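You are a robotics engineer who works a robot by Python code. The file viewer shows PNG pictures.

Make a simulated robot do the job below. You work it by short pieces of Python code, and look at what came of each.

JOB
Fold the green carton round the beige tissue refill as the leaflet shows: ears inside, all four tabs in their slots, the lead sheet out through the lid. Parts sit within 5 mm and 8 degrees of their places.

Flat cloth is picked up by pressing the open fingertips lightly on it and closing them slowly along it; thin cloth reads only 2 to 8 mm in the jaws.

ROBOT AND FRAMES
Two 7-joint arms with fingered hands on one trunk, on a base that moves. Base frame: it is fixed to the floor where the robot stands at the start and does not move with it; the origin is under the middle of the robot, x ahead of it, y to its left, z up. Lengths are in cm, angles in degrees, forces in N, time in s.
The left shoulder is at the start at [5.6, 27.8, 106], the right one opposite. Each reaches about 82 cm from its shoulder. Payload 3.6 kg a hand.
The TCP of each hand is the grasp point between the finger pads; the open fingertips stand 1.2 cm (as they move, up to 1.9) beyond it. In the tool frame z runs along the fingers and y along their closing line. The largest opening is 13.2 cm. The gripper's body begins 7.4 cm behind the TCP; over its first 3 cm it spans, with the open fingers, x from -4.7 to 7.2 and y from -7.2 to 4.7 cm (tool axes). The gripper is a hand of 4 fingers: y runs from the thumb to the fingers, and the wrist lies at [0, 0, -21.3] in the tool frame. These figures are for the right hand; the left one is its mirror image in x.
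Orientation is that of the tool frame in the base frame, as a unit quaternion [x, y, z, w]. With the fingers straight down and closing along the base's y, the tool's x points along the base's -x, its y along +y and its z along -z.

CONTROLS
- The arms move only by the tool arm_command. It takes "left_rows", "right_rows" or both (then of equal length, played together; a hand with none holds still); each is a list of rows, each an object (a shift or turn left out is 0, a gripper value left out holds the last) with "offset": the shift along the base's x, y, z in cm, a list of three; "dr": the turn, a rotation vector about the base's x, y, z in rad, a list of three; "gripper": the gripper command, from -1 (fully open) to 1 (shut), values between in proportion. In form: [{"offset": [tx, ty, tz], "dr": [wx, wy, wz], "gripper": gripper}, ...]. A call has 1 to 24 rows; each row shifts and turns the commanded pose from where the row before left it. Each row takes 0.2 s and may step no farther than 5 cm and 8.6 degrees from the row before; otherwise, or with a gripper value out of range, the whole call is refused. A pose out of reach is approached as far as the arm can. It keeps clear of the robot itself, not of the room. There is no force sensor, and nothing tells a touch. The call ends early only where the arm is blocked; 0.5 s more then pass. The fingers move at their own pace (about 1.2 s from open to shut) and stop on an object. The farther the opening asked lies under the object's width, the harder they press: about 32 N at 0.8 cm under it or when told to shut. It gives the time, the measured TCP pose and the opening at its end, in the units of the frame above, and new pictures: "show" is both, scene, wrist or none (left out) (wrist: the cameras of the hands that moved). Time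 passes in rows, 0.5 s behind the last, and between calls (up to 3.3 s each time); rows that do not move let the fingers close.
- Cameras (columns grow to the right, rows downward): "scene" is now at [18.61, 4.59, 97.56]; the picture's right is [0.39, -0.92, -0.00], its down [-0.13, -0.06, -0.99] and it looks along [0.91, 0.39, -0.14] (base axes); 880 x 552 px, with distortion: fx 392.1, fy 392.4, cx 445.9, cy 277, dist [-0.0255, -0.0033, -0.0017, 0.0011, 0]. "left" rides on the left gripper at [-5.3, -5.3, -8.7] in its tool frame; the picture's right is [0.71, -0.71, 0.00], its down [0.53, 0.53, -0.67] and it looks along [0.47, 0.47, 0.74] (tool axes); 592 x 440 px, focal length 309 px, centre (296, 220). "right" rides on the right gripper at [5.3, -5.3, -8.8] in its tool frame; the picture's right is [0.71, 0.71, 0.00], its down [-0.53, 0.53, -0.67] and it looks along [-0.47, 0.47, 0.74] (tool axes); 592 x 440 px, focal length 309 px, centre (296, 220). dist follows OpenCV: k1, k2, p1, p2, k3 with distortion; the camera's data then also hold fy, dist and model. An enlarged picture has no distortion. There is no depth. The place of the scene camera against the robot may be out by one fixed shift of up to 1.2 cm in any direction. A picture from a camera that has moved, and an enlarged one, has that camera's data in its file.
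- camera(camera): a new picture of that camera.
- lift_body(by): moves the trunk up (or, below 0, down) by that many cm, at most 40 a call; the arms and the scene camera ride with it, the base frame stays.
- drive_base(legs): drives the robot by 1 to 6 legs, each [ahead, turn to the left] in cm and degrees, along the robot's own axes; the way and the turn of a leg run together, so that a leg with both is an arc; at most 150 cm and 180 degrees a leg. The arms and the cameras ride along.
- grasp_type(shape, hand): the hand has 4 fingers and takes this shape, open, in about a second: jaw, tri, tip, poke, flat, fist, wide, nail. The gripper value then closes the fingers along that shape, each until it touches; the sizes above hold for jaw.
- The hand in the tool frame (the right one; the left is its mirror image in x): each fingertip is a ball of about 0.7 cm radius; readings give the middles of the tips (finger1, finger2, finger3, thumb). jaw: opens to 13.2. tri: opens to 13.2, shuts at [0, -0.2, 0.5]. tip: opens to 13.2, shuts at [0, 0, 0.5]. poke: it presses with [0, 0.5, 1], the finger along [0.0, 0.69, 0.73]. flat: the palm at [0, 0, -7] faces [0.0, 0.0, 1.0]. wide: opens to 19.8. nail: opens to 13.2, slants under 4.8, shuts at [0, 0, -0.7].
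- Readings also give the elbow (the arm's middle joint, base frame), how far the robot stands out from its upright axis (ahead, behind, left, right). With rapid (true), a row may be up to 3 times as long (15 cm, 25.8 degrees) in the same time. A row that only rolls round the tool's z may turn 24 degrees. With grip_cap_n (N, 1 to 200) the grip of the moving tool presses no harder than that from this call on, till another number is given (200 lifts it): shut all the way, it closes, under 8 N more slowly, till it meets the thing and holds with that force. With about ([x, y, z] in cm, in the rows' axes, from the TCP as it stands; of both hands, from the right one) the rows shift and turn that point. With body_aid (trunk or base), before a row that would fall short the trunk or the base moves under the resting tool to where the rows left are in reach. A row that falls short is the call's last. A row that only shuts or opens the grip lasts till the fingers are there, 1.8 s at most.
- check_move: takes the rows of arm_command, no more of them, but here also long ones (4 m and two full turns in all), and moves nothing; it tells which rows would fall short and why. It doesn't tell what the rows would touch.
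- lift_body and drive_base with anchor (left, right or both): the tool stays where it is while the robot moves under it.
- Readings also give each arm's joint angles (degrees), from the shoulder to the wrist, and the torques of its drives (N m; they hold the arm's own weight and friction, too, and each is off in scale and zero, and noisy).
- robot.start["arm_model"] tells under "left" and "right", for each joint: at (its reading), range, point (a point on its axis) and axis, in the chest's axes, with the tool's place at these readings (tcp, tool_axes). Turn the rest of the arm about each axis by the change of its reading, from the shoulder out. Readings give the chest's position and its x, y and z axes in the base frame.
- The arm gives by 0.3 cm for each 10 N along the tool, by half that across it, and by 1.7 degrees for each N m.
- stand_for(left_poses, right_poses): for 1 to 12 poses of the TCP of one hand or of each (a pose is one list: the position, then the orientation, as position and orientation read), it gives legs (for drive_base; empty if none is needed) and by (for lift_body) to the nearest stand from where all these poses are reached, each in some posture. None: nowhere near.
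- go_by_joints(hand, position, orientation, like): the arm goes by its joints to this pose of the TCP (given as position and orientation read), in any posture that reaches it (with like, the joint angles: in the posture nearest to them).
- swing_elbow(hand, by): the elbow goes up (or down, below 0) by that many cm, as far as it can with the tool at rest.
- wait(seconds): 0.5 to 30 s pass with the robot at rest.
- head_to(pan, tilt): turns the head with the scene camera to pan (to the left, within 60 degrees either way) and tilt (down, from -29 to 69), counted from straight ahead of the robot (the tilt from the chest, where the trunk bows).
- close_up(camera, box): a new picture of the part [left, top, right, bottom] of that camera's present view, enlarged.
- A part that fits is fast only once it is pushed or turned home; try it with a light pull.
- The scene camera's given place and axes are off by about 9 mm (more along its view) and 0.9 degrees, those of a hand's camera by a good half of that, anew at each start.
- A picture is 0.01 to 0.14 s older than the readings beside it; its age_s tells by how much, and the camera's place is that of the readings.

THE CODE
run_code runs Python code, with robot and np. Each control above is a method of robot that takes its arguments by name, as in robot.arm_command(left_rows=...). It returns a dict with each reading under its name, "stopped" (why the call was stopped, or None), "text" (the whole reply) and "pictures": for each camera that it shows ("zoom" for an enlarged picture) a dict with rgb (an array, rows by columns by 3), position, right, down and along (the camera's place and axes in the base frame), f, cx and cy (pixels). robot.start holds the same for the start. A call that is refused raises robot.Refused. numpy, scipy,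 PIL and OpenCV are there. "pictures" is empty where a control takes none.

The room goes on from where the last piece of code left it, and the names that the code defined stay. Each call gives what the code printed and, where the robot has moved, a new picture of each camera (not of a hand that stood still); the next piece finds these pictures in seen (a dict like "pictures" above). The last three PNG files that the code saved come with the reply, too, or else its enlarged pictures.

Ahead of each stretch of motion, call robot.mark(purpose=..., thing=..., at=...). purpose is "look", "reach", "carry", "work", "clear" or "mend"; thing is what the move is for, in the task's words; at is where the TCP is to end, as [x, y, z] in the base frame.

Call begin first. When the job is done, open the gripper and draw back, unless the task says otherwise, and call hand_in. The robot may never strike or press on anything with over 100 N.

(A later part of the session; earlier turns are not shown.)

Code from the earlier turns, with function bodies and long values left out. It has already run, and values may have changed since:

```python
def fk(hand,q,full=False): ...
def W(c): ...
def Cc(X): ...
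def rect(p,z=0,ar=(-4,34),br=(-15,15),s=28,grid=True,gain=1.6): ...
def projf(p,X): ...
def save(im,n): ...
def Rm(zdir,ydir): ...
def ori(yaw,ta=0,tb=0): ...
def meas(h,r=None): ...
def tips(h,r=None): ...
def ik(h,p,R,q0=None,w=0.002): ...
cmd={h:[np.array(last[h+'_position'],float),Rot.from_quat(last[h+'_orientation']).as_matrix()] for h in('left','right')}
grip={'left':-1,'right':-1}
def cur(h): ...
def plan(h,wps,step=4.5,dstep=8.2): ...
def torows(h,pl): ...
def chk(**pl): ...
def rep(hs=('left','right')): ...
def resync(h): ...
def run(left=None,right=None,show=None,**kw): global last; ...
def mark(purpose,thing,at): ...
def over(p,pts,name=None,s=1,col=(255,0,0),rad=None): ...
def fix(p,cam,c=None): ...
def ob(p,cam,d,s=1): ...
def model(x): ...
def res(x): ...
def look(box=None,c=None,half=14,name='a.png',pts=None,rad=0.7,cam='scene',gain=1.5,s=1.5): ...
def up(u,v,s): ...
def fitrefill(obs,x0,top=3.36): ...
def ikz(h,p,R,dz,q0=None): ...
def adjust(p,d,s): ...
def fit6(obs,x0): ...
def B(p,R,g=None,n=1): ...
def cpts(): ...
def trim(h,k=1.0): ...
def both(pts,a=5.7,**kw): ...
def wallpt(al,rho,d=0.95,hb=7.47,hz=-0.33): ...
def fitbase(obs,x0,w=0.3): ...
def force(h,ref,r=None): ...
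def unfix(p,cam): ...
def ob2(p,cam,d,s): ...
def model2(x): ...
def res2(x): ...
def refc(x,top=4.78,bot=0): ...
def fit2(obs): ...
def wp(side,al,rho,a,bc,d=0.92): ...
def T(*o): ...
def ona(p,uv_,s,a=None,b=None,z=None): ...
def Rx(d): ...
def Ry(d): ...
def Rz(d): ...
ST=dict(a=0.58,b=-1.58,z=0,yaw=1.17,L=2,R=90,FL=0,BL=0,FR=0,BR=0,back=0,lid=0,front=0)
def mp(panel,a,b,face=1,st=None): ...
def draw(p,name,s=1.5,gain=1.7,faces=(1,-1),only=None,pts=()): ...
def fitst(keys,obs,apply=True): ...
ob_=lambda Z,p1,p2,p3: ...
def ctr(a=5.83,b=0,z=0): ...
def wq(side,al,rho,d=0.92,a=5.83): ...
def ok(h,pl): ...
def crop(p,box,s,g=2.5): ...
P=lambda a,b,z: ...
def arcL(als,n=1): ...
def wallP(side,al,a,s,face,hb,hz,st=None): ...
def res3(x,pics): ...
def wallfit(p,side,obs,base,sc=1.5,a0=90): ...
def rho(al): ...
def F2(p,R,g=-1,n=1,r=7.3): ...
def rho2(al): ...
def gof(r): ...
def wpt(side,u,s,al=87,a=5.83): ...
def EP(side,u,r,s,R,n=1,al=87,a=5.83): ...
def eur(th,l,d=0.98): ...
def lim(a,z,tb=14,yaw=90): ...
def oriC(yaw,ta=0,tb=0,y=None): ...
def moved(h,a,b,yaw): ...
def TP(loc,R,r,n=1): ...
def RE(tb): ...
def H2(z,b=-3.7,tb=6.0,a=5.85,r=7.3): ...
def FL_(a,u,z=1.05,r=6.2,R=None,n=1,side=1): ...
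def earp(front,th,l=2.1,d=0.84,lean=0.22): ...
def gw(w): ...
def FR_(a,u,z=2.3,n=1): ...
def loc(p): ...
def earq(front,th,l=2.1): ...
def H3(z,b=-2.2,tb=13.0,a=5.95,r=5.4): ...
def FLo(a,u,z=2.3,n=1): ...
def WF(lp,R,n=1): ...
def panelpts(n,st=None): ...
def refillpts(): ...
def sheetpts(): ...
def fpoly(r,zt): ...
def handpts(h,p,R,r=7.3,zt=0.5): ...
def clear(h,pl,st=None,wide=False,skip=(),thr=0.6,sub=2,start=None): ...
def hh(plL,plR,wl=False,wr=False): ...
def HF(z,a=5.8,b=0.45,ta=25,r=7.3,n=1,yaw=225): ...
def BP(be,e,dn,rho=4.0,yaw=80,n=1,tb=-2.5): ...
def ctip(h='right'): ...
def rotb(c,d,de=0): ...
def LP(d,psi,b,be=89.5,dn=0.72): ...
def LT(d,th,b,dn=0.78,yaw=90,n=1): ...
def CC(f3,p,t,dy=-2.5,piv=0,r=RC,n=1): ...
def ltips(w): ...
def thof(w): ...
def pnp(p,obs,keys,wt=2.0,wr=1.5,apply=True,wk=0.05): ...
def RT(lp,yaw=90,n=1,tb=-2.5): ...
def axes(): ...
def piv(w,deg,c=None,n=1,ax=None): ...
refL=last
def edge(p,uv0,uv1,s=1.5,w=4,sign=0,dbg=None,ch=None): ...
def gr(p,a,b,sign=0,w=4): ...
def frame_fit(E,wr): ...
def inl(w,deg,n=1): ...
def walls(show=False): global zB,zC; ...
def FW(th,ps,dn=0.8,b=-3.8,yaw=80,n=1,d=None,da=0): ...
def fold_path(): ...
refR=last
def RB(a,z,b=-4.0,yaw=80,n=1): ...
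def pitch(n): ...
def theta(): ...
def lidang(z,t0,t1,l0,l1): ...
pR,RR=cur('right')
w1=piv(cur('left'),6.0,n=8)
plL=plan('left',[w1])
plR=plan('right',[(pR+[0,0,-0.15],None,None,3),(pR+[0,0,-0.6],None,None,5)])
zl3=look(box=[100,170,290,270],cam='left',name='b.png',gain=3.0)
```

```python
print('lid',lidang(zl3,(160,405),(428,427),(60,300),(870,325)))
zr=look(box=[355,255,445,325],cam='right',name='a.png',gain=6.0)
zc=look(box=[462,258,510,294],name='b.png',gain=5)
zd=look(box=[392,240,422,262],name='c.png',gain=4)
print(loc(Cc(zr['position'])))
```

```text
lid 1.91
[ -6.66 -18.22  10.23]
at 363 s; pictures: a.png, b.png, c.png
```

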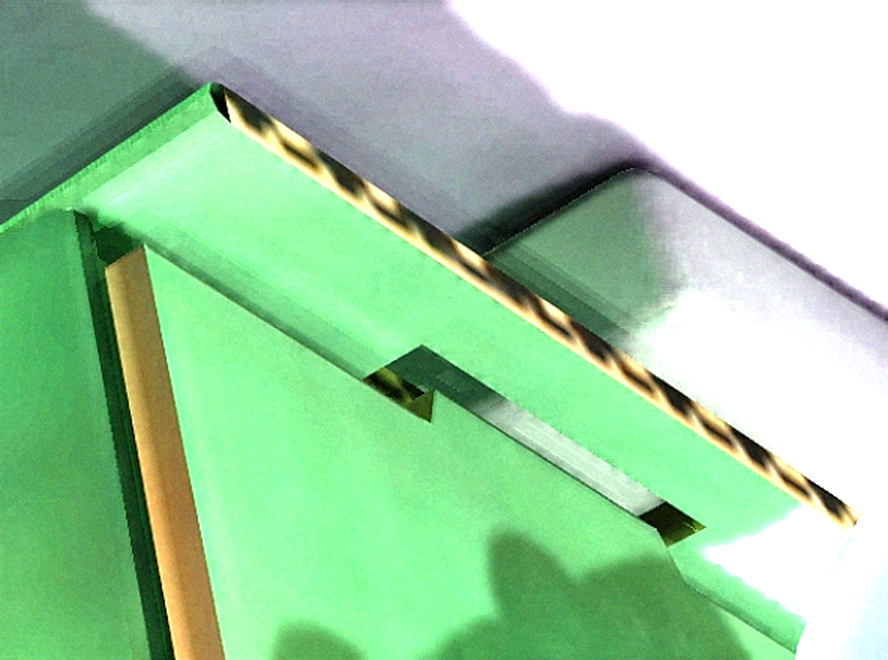

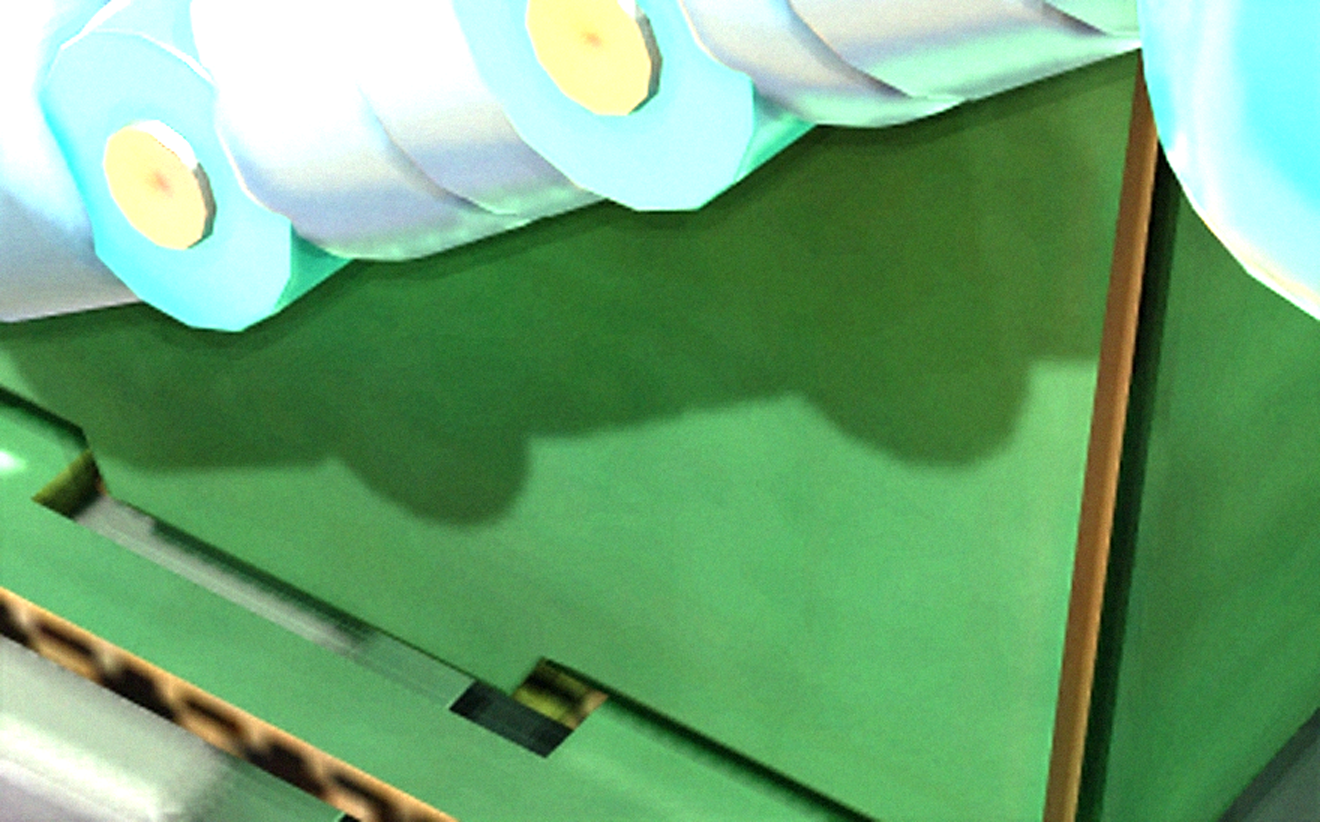

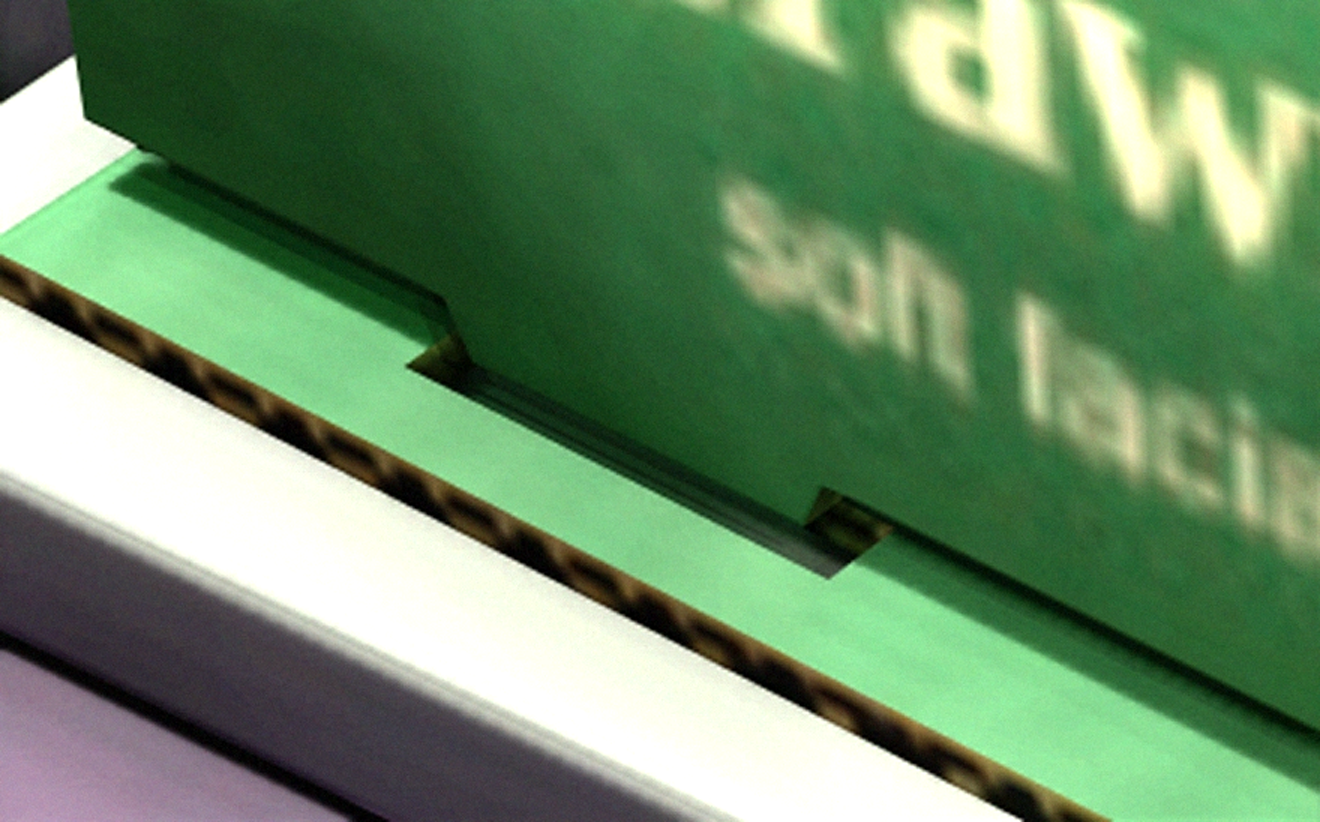

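```python
pR,RR=cur('right'); ea,eb=axes()
w1=piv(cur('left'),1.2,n=3)
plL=plan('left',[w1]); plR=plan('right',[(pR-0.65*ea+[0,0,-0.1],None,None,8)])
mark('work','front tabs into their slots',plR[-1][0])
run(left=plL,right=plR)
print(force('left',refL),force('right',refR)); print([loc(t).round(2) for t in tips('left')]); print(loc(tips('right')[1]),loc(ctip()))
zr=look(box=[345,245,455,330],cam='right',name='a.png',gain=5.0)
zl3=look(box=[100,170,290,270],cam='left',name='b.png',gain=3.0)
zc=look(box=[360,225,440,285],name='c.png',gain=3.5)
```

```text
left tcp [8.9  1.25 3.89] err [ 0.24 -0.03 -0.03] rot [-0.83  0.89  0.69] w 11.33 
   q [55.3, 42.2, -53.3, 63.9, -83.2, 87.7, 50.6] elbow [-13.82  18.15  26.84] tq [10.95, 4.24, 2.56, 1.81, -0.16, 0.67, -0.25]
right tcp [ -1.13 -15.46   0.49] err [-0.08 -0.02  0.15] rot [-0.37 -0.36  0.33] w 19.62 
   q [78.7, 0.1, -86.9, 67.8, 78.7, -77.3, 9.0] elbow [ -4.36 -42.14  30.15] tq [13.41, 3.46, 4.72, -0.95, -0.28, -0.24, 0.2]
[2.99 0.59 5.4 ] [-2.31  0.41  0.46]
[array([4.21, 8.48, 1.91]), array([2.83, 0.67, 6.11]), array([11.43, -1.02,  4.83]), array([12.61,  6.6 ,  0.95])]
[ 0.02 -2.83  1.88] [ 0.1  -3.17  1.5 ]
at 365 s; pictures: scene, right, a.png, b.png, c.png
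```

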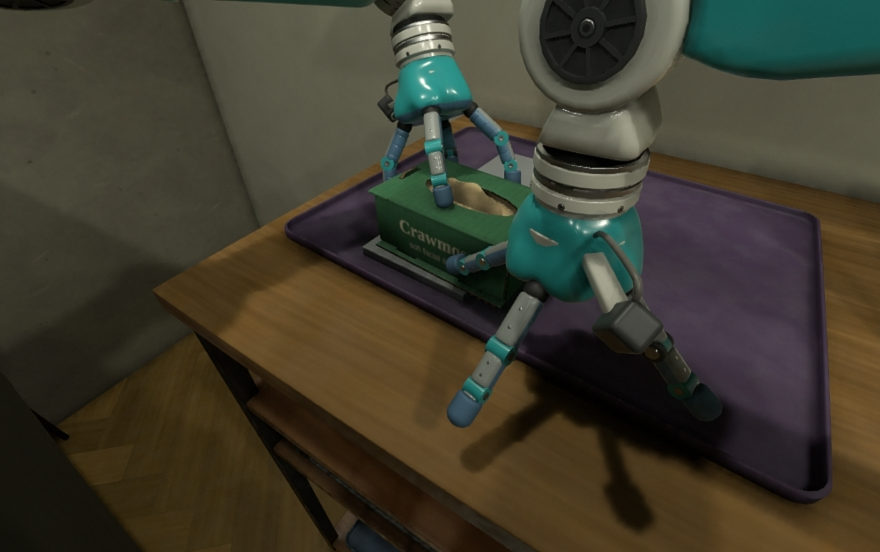

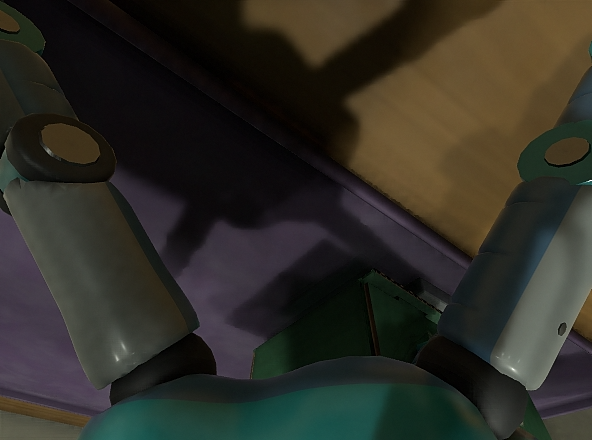

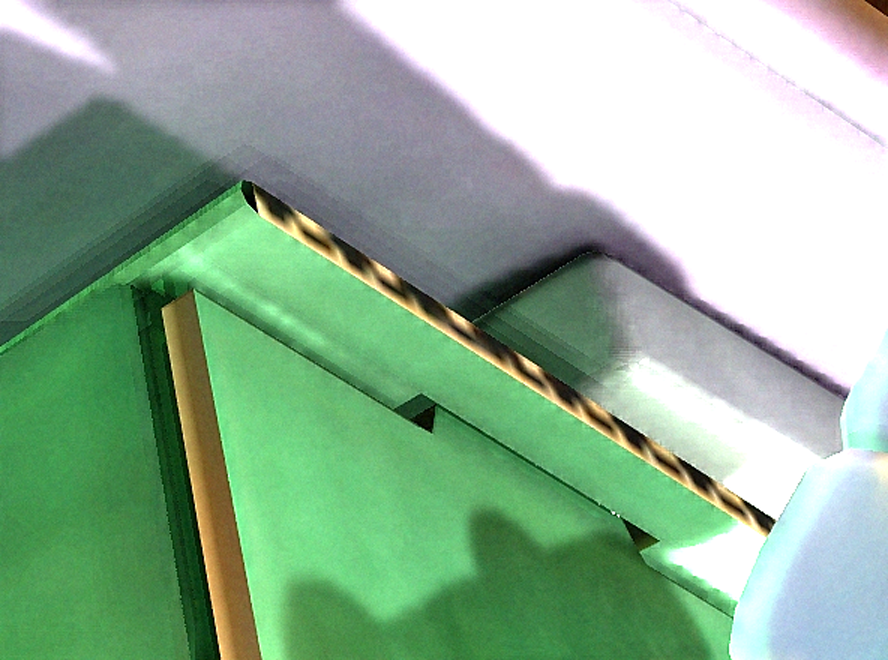

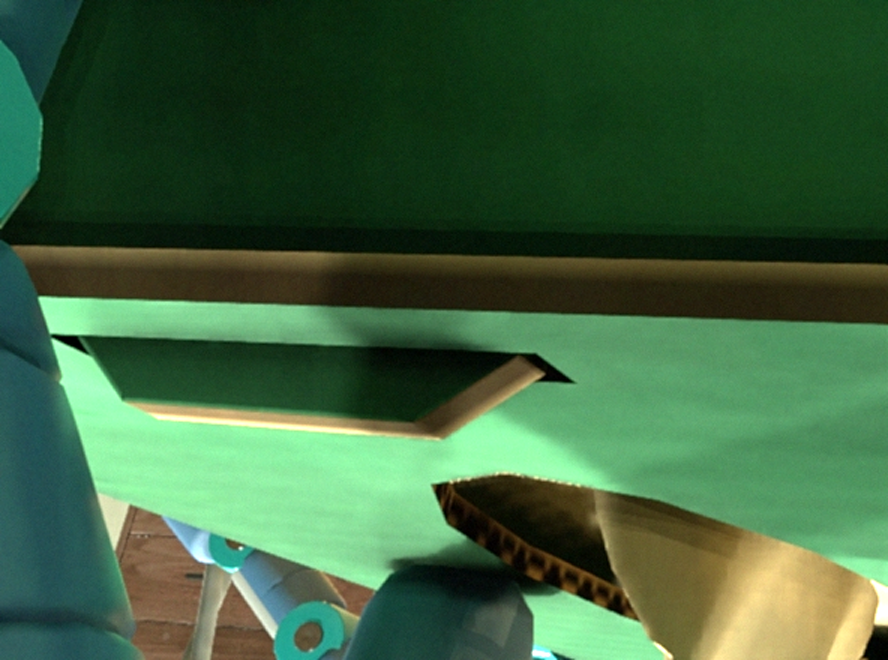

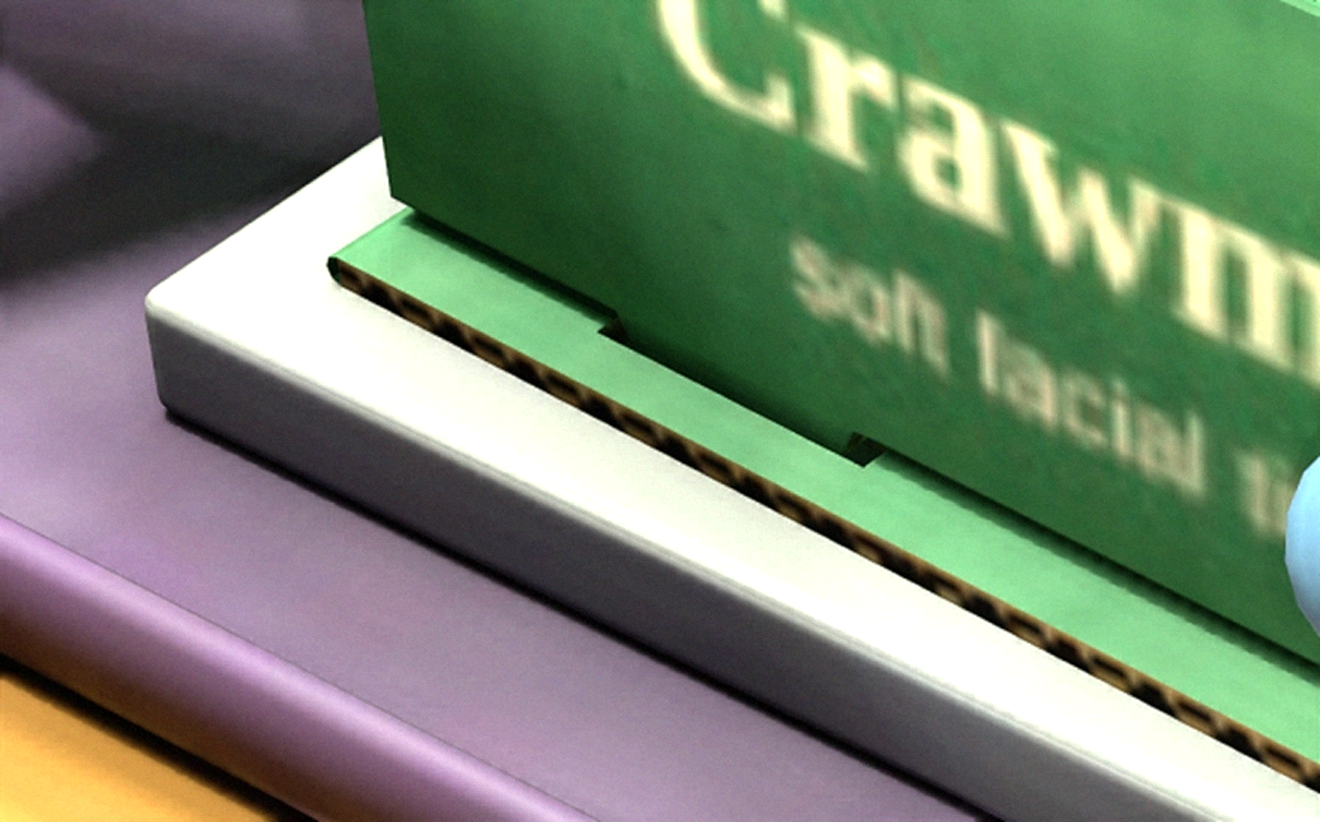

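```python
print('lid',lidang(zl3,(165,420),(432,438),(60,297),(870,323)))
pR,RR=cur('right'); ea,eb=axes()
w1=piv(cur('left'),5.0,n=7); print(ltips((w1[0],w1[1],grip['left'])).tolist())
plL=plan('left',[(w1[0]+0.35*ea,w1[1],None,7)]); plR=plan('right',[(pR+[0,0,-0.15],None,None,5)])
mark('work','lid pressed home',plL[-1][0])
run(left=plL,right=plR)
print(force('left',refL),force('right',refR)); print([loc(t).round(2) for t in tips('left')]); print(loc(tips('right')[1]),loc(ctip()))
zr=look(box=[345,245,455,330],cam='right',name='a.png',gain=5.0)
zl3=look(box=[100,170,290,270],cam='left',name='b.png',gain=3.0)
zc=look(box=[360,225,440,285],name='c.png',gain=3.5)
```

```text
lid 0.95
[[4.25, 8.62, 1.33], [2.55, 0.78, 5.19], [11.23, -1.2, 5.0], [12.93, 6.65, 1.14]]
left tcp [9.14 1.13 4.14] err [ 0.02 -0.13  0.52] rot [-1.33  1.57  0.14] w 11.24 
   q [53.9, 43.7, -52.4, 67.5, -84.1, 84.4, 49.8] elbow [-14.61  19.23  26.75] tq [8.98, 5.4, 1.85, 0.37, -1.57, -0.61, -0.16]
right tcp [ -1.29 -15.36   0.39] err [-0.23  0.08  0.2 ] rot [-0.14 -0.33  0.22] w 19.62 
   q [78.5, -0.2, -87.0, 67.0, 78.7, -77.2, 8.8] elbow [ -4.42 -41.94  29.8 ] tq [13.02, 2.62, 4.82, -0.21, -0.24, 0.1, 0.11]
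[-4.15 -0.58 12.94] [-1.82 -1.18  1.36]
[array([4.66, 8.38, 1.84]), array([2.83, 0.6 , 6.  ]), array([11.65, -1.24,  5.47]), array([13.09,  6.43,  1.54])]
[-0.12 -2.75  1.83] [ 0.1  -3.17  1.35]
at 368 s; pictures: scene, left, a.png, b.png, c.png
```

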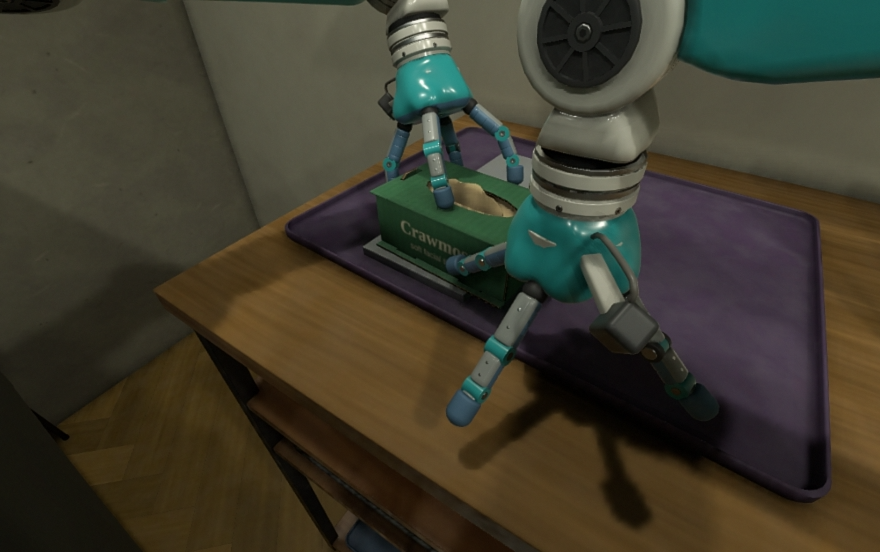

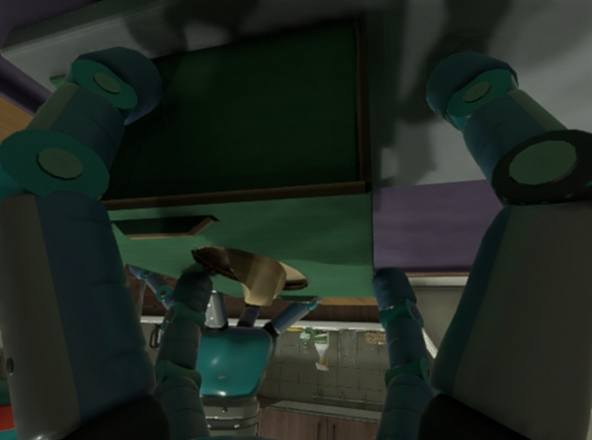

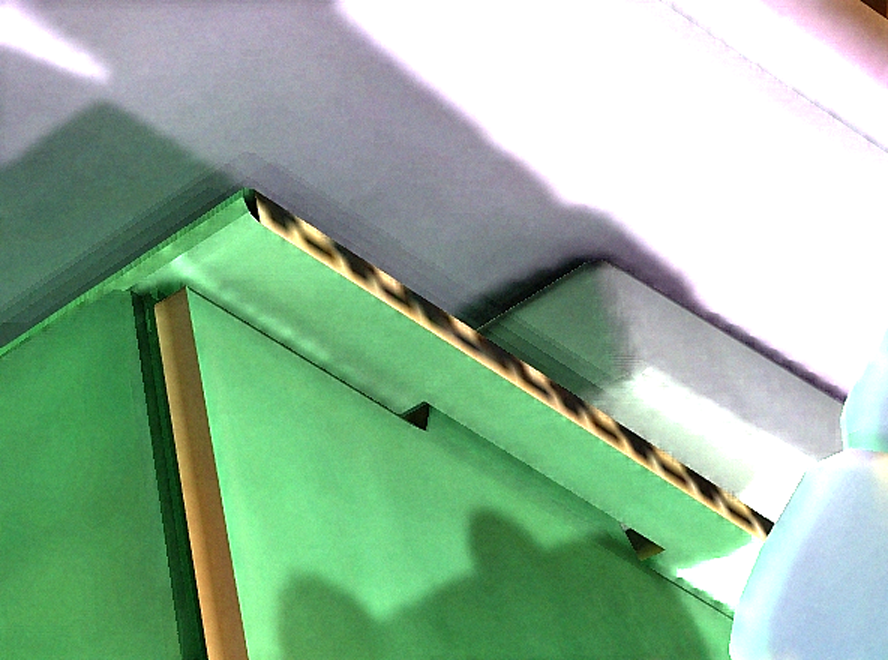

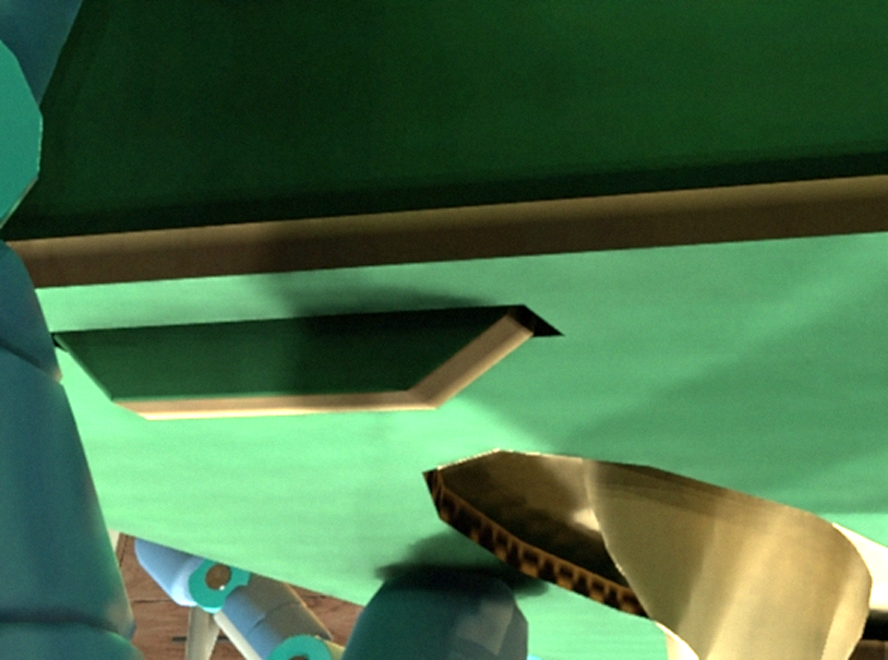

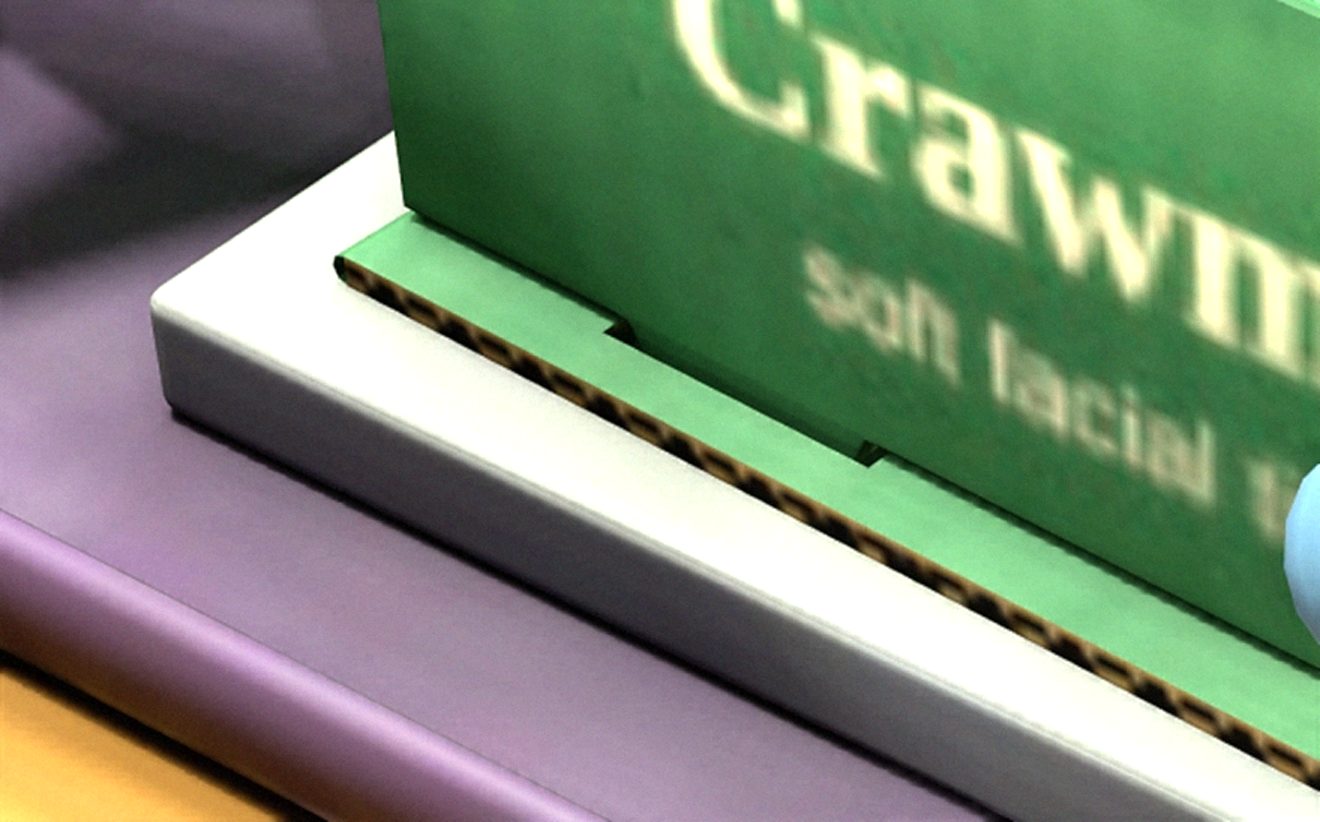

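```python
import inspect
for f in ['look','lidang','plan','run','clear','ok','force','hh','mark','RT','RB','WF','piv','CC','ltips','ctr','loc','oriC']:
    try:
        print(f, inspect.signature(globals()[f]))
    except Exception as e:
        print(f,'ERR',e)
print(ST)
try:
    print(lidang(zl3,(152,418),(430,408),(60,288),(870,232)))
except Exception as e: print(e)
z1=look(box=[320,130,600,330],name='a1')
z2=look(box=[360,225,440,285],name='a2')
z3=look(box=[462,258,510,294],name='a3')
```

```text
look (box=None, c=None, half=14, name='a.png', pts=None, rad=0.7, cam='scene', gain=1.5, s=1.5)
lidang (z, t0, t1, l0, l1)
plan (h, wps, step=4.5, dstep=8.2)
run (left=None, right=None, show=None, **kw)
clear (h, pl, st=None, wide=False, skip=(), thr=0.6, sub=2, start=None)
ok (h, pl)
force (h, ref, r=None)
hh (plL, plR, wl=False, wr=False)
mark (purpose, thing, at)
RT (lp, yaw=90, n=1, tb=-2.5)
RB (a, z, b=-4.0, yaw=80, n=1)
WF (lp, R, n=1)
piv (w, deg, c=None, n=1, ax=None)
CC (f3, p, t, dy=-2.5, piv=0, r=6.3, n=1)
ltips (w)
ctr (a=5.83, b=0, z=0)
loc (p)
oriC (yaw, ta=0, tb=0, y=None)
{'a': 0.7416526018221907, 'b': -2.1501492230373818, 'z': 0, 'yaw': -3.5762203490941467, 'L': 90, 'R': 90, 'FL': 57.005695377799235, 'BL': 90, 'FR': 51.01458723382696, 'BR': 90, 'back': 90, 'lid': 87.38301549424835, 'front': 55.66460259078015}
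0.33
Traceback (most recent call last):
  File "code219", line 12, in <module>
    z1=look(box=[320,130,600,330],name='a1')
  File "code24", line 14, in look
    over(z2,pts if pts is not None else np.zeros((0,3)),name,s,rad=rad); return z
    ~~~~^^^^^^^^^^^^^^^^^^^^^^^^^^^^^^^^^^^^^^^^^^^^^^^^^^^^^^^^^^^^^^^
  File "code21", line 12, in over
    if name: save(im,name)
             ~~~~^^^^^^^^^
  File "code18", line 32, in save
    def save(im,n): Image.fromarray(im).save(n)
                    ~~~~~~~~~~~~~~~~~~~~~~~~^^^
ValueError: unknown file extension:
at 368 s; pictures: 821_zoom.png
```

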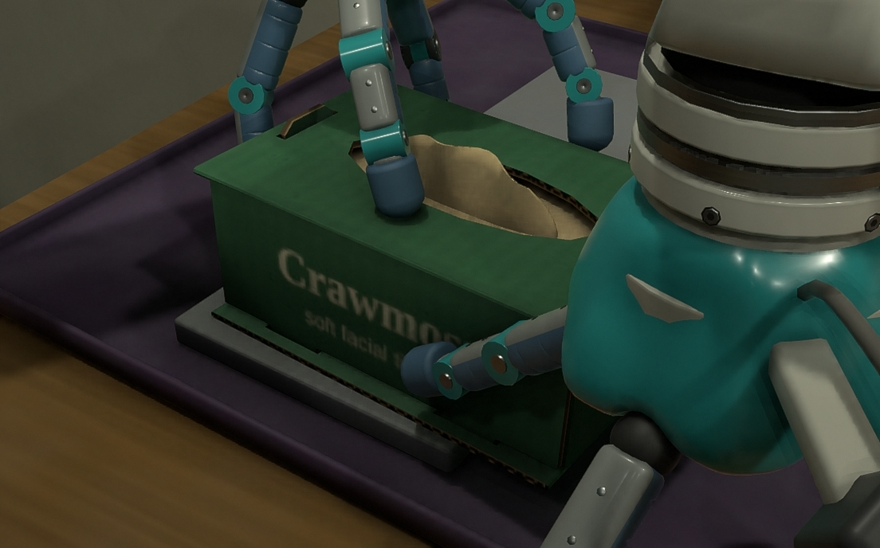

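```python
z2=look(box=[360,225,440,285],name='a2.png',gain=2.2,s=1)
z3=look(box=[462,258,510,294],name='a3.png',gain=2.2,s=1)
z4=look(box=[402,160,436,185],name='a4.png',gain=2.2,s=1)
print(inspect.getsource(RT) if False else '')
print(cur('left'),cur('right'))
print(force('left',refL),force('right',refR))
```

```text
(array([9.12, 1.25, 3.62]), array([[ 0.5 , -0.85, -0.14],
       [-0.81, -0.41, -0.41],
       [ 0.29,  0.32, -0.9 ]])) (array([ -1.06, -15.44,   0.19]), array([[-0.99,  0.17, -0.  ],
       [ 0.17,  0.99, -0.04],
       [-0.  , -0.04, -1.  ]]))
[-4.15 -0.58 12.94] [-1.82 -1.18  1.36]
at 368 s; pictures: a2.png, a3.png, a4.png
```

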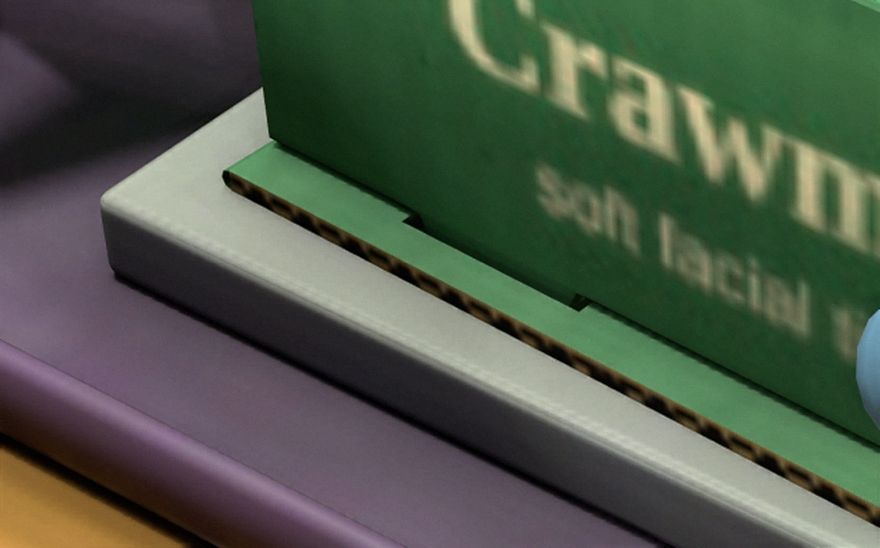

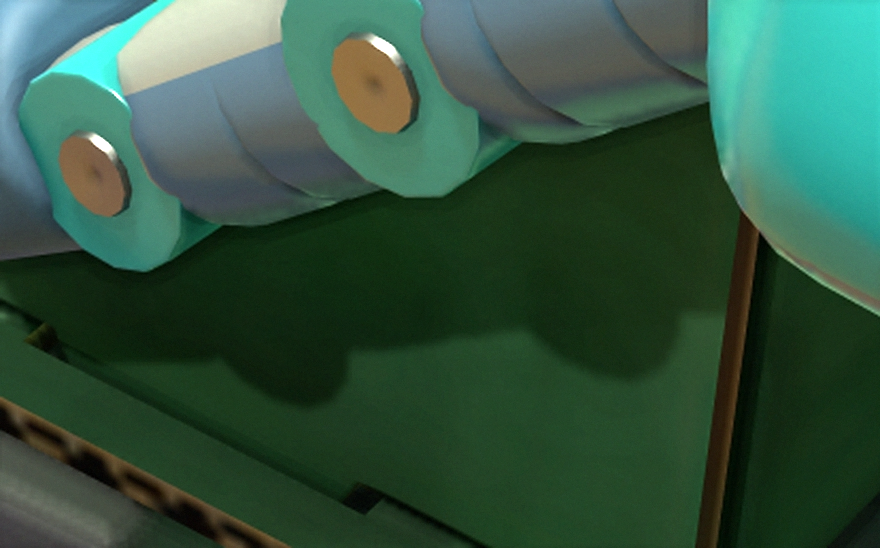

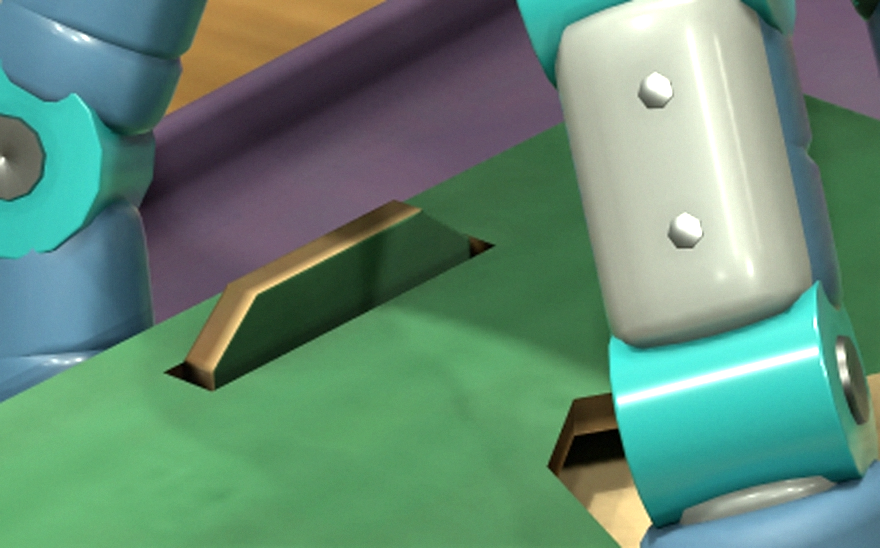

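```python
p,R=cur('left')
mark('work','lid of the green carton (press tabs home)',p+np.array([0,0,-0.45]))
r=robot.arm_command(left_rows=[{"offset":[0,0,-0.15]},{"offset":[0,0,-0.15]},{"offset":[0,0,-0.15]},{"offset":[0,0,0]}])
print(r['stopped']); 
print([k for k in r.keys()])
import types
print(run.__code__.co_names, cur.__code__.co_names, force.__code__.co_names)
```

```text
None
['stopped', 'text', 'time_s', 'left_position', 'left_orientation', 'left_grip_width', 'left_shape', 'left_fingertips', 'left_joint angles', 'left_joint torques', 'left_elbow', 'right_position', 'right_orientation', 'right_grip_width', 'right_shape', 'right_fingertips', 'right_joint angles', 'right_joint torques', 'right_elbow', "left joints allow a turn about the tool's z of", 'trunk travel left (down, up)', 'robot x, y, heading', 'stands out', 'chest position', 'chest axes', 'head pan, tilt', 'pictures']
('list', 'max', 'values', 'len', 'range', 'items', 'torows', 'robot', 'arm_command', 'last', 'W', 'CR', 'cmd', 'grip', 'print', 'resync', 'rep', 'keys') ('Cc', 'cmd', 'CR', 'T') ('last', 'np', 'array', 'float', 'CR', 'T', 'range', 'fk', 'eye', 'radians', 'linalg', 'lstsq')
at 369 s; pictures: scene
```

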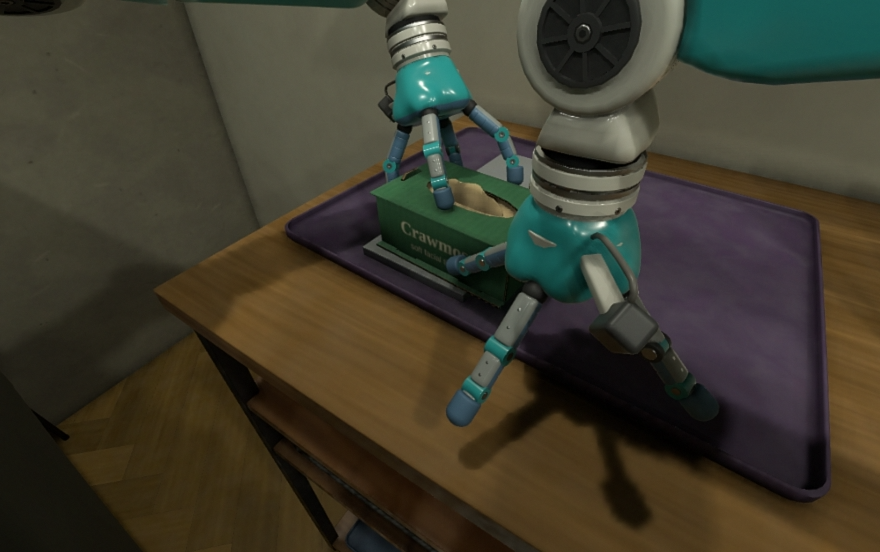

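```python
cmd['left'][0]=cmd['left'][0]+np.array([0,0,-0.45]); last=r
print(force('left',refL),force('right',refR))
print(tips('left'))
y2=look(box=[360,225,440,285],name='a2.png',gain=2.2,s=1)
y4=look(box=[402,160,436,185],name='a4.png',gain=2.2,s=1)
import cv2
def sh(za,zb,box):
    x0,y0,x1,y1=box
    A=za['rgb'][y0:y1,x0:x1].astype(np.float32).mean(2);B=zb['rgb'][y0:y1,x0:x1].astype(np.float32).mean(2)
    w=cv2.createHanningWindow(A.shape[::-1],cv2.CV_32F)
    return cv2.phaseCorrelate(A,B,w)
print('text',sh(z2,y2,(440,0,840,300)),'lip',sh(z2,y2,(180,170,380,300)),'pad',sh(z2,y2,(60,150,200,320)))
print('tab',sh(z4,y4,(200,180,450,330)),'slot',sh(z4,y4,(140,340,240,410)))
```

```text
[-5.2  -0.96 21.02] [-1.34 -0.49  0.04]
[[ 6.02  5.9   1.73]
 [ 3.72 -1.72  5.96]
 [12.41 -4.11  5.41]
 [14.31  3.42  1.41]]
text ((3.467083481991949, 6.929964935618443), 0.6022540808359782) lip ((0.5901788256388727, 0.3528255558322684), 0.8204627674244068) pad ((0.1025299783535445, 0.12588820982333004), 1.0350164713682952)
tab ((1.5299299347587265, 0.06720784947702896), 0.7392763362630208) slot ((1.9158739484806304, 8.788168680191937), 0.4742628594239553)
at 369 s; pictures: a2.png, a4.png
```

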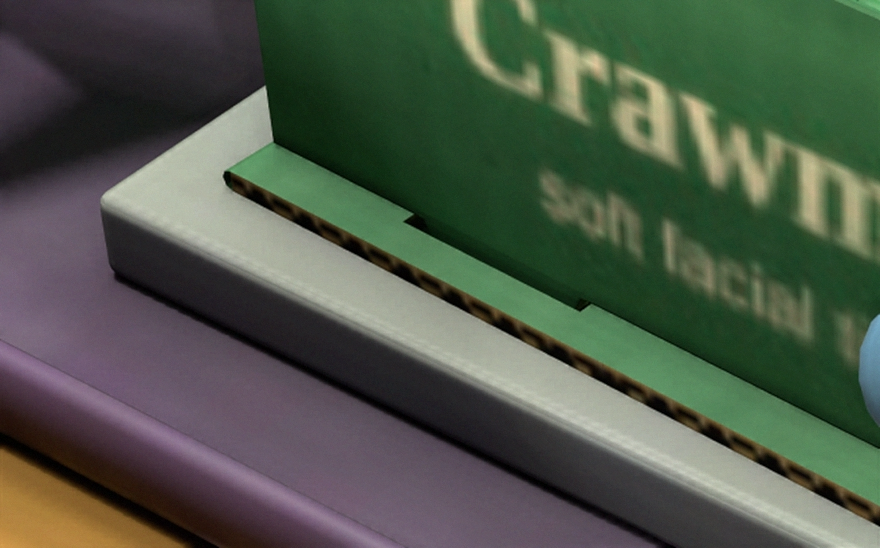

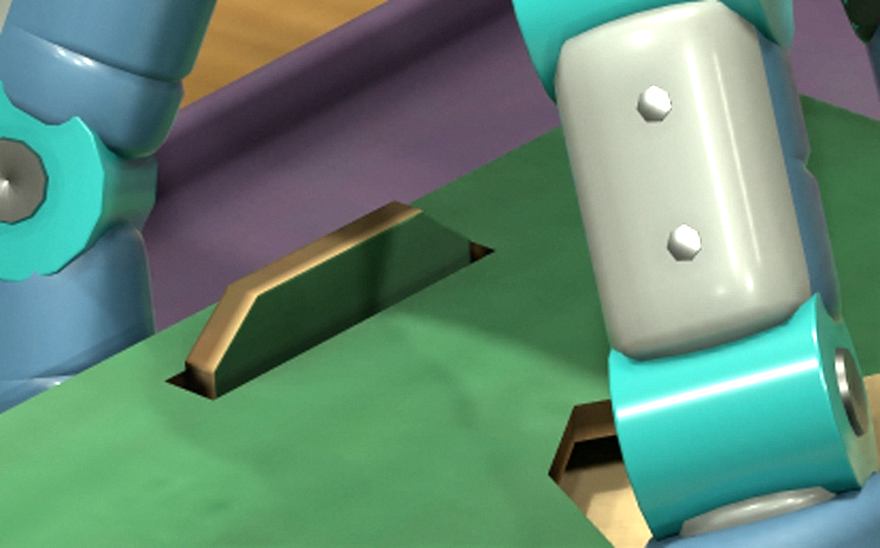

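```python
ST.update(lid=90,front=90,L=90,R=90,FL=90,FR=90,BL=90,BR=90)
ea,eb=axes(); ea=np.array(ea);eb=np.array(eb)
if len(ea)==2: ea=np.append(ea,0);eb=np.append(eb,0)
ez=np.array([0,0,1.])
pL,RL=cur('left'); pR,RR=cur('right')
from scipy.spatial.transform import Rotation as Rot
def D(a,b,z): return ea*a+eb*b+ez*z
# left: reduce pitch as it rises
zl=RL[:,2]; ax=np.cross(zl,[0,0,-1]); ang=np.arcsin(np.linalg.norm(ax)); ax/=np.linalg.norm(ax)
def Rl(f): return Rot.from_rotvec(ax*ang*f).as_matrix()@RL
gL=grip['left']
wl=[(pL+D(0.15,0.25,1.5),RL,gL,2),(pL+D(0.7,1.5,3.6),RL,-1,2),(pL+D(0.5,3.0,8),Rl(0.2),-1,2),(pL+D(-2,6,14),Rl(0.6),-1,2),(pL+D(-6,10,18),Rl(0.9),-1,2)]
plL=plan('left',wl)
wr=[(pR+D(-0.8,-0.3,0.2),RR,-1,2),(pR+D(-2.5,-2.0,1.8),RR,-1,2),(pR+D(-4,-5,5),RR,-1,2),(pR+D(-5,-9,10),RR,-1,2),(pR+D(-6,-13,14),RR,-1,2)]
plR=plan('right',wr)
print(len(plL),len(plR))
print(ok('left',plL)); print(ok('right',plR))
print(clear('left',plL,ST,thr=1.0)); print(clear('right',plR,ST,wide=True,thr=1.0))
print(hh(plL,plR,wr=True))
```

```text
10 10
OK
OK
left 10 rows; near: {('f1tip', 'base'): (0.93, 0), ('f3tip', 'back'): (-0.22, 0), ('f3', 'back'): (-0.23, 0), ('f1', 'lid'): (0.82, 0), ('f2tip', 'lid'): (-0.72, 0), ('f2', 'lid'): (-0.67, 0), ('f3tip', 'lid'): (-0.29, 0), ('f3', 'lid'): (-0.35, 0), ('f1tip', 'L'): (0.25, 0), ('f1', 'L'): (0.43, 0), ('f2tip', 'refill'): (-0.36, 0), ('f2', 'refill'): (0.1, 0), ('f3tip', 'refill'): (0.66, 0), ('f3', 'refill'): (0.83, 0)}
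None
right 10 rows; near: {('f2tip', 'base'): (0.7, 0), ('f2', 'lid'): (0.18, 0), ('f2tip', 'front'): (-0.09, 0), ('f2', 'front'): (-0.13, 0), ('f2', 'R'): (0.49, 0), ('f2tip', 'FR'): (0.99, 0), ('f2', 'FR'): (0.28, 0), ('f2', 'refill'): (0.96, 0)}
None
[5.3, 6.1, 7.5, 8.9, 10.9, 13.1, 15.6, 18.4, 21.8, 25.4]
at 369 s; pictures: scene
```

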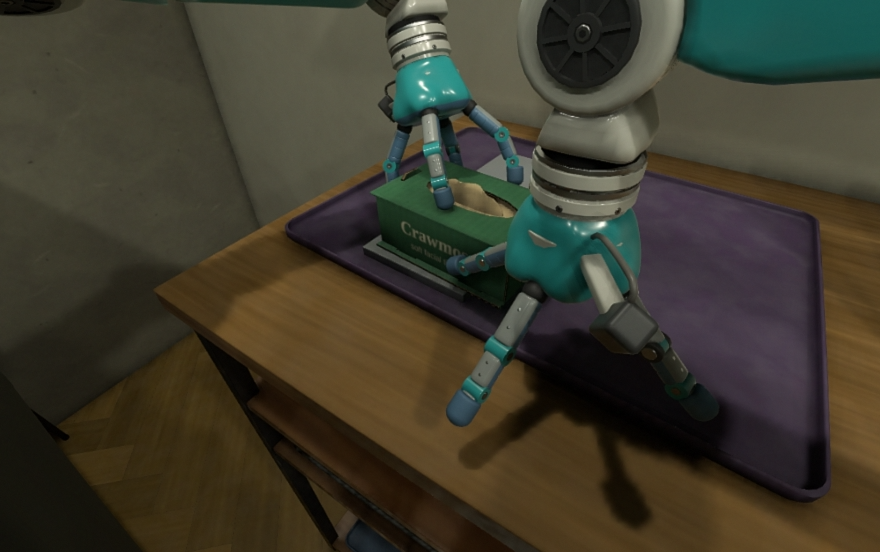

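```python
mark('clear','green carton',wl[-1][0])
run(left=plL,right=plR,show='both')
z=look(box=[320,130,600,330],name='a1.png',gain=1.8,s=1)
```

```text
left tcp [ 3.94 11.6  20.91] err [ 0.19 -0.01 -0.26] rot [-0.64  0.11  0.25] w 13.13 
   q [62.7, 70.1, -49.7, 100.1, -87.3, 97.2, 66.3] elbow [-20.43  27.48  38.54] tq [12.47, 6.74, 5.94, -0.24, 0.14, 0.11, 0.09]
right tcp [ -7.75 -28.03  14.28] err [0.11 0.01 0.09] rot [-0.27 -0.24  0.11] w 19.59 
   q [86.2, 28.0, -78.9, 116.9, 87.2, -87.0, 30.8] elbow [ -0.16 -54.89  38.61] tq [12.66, 2.91, 5.3, 0.13, 0.2, -0.22, 0.01]
at 372 s; pictures: scene, right, left, a1.png
```

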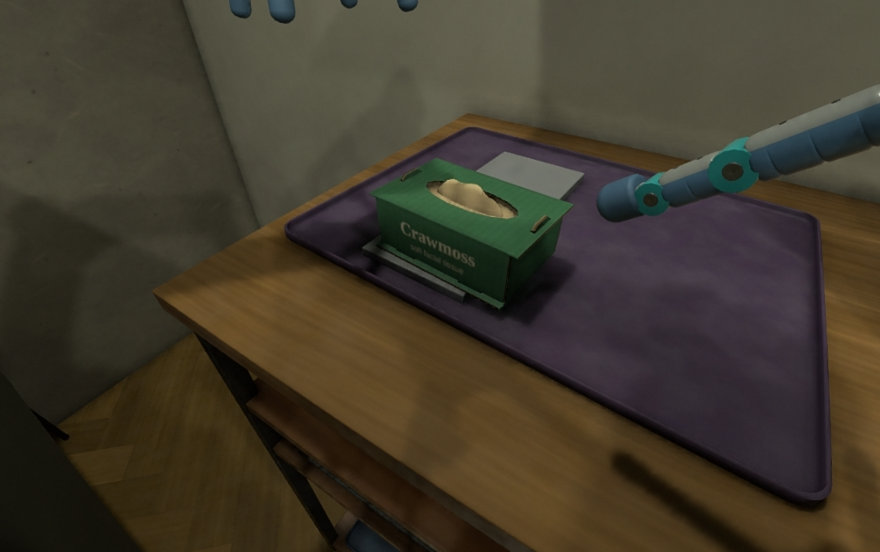

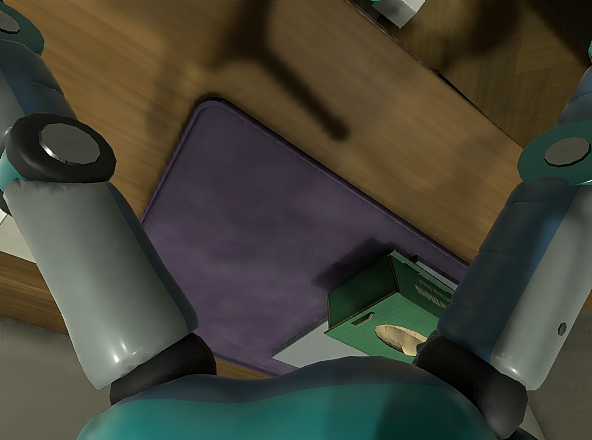

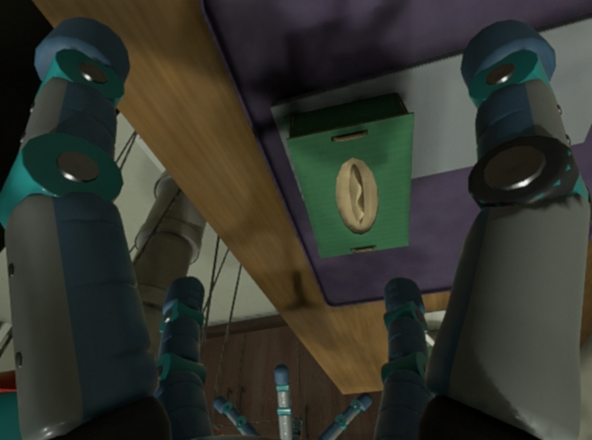

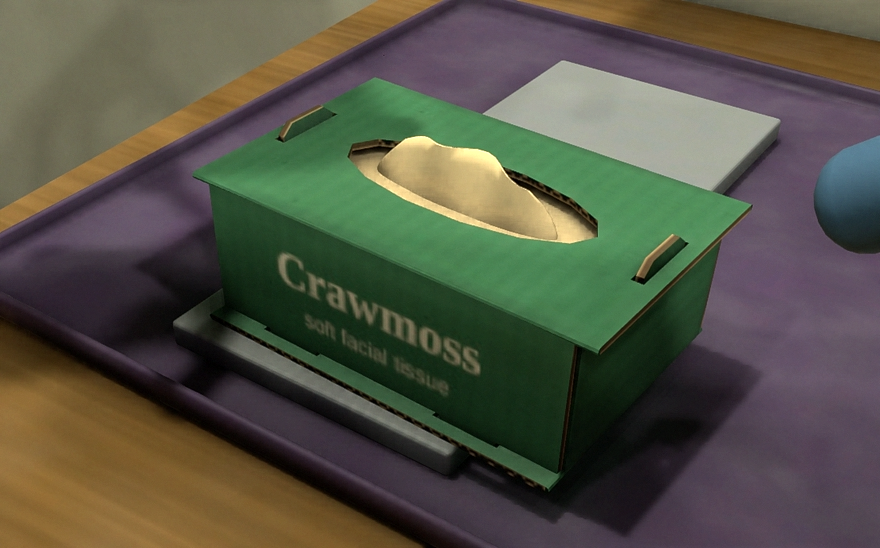

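```python
w2=look(box=[360,225,440,285],name='a2.png',gain=2.0,s=1)
w3=look(box=[440,268,520,318],name='a3.png',gain=2.2,s=1)
w4=look(box=[515,203,575,243],name='a4.png',gain=2.0,s=1)
print('text',sh(y2,w2,(440,0,840,300)),'lip',sh(y2,w2,(180,170,380,300)),'pad',sh(y2,w2,(60,150,200,320)))
```

```text
text ((-3.811943402577043, 7.539156196745068), 0.6921161766052246) lip ((-4.191494221405833, 7.271638009606676), 0.4933291552508319) pad ((-5.235496424600214, 6.702760624945526), 0.7321573810812868)
at 372 s; pictures: a2.png, a3.png, a4.png
```

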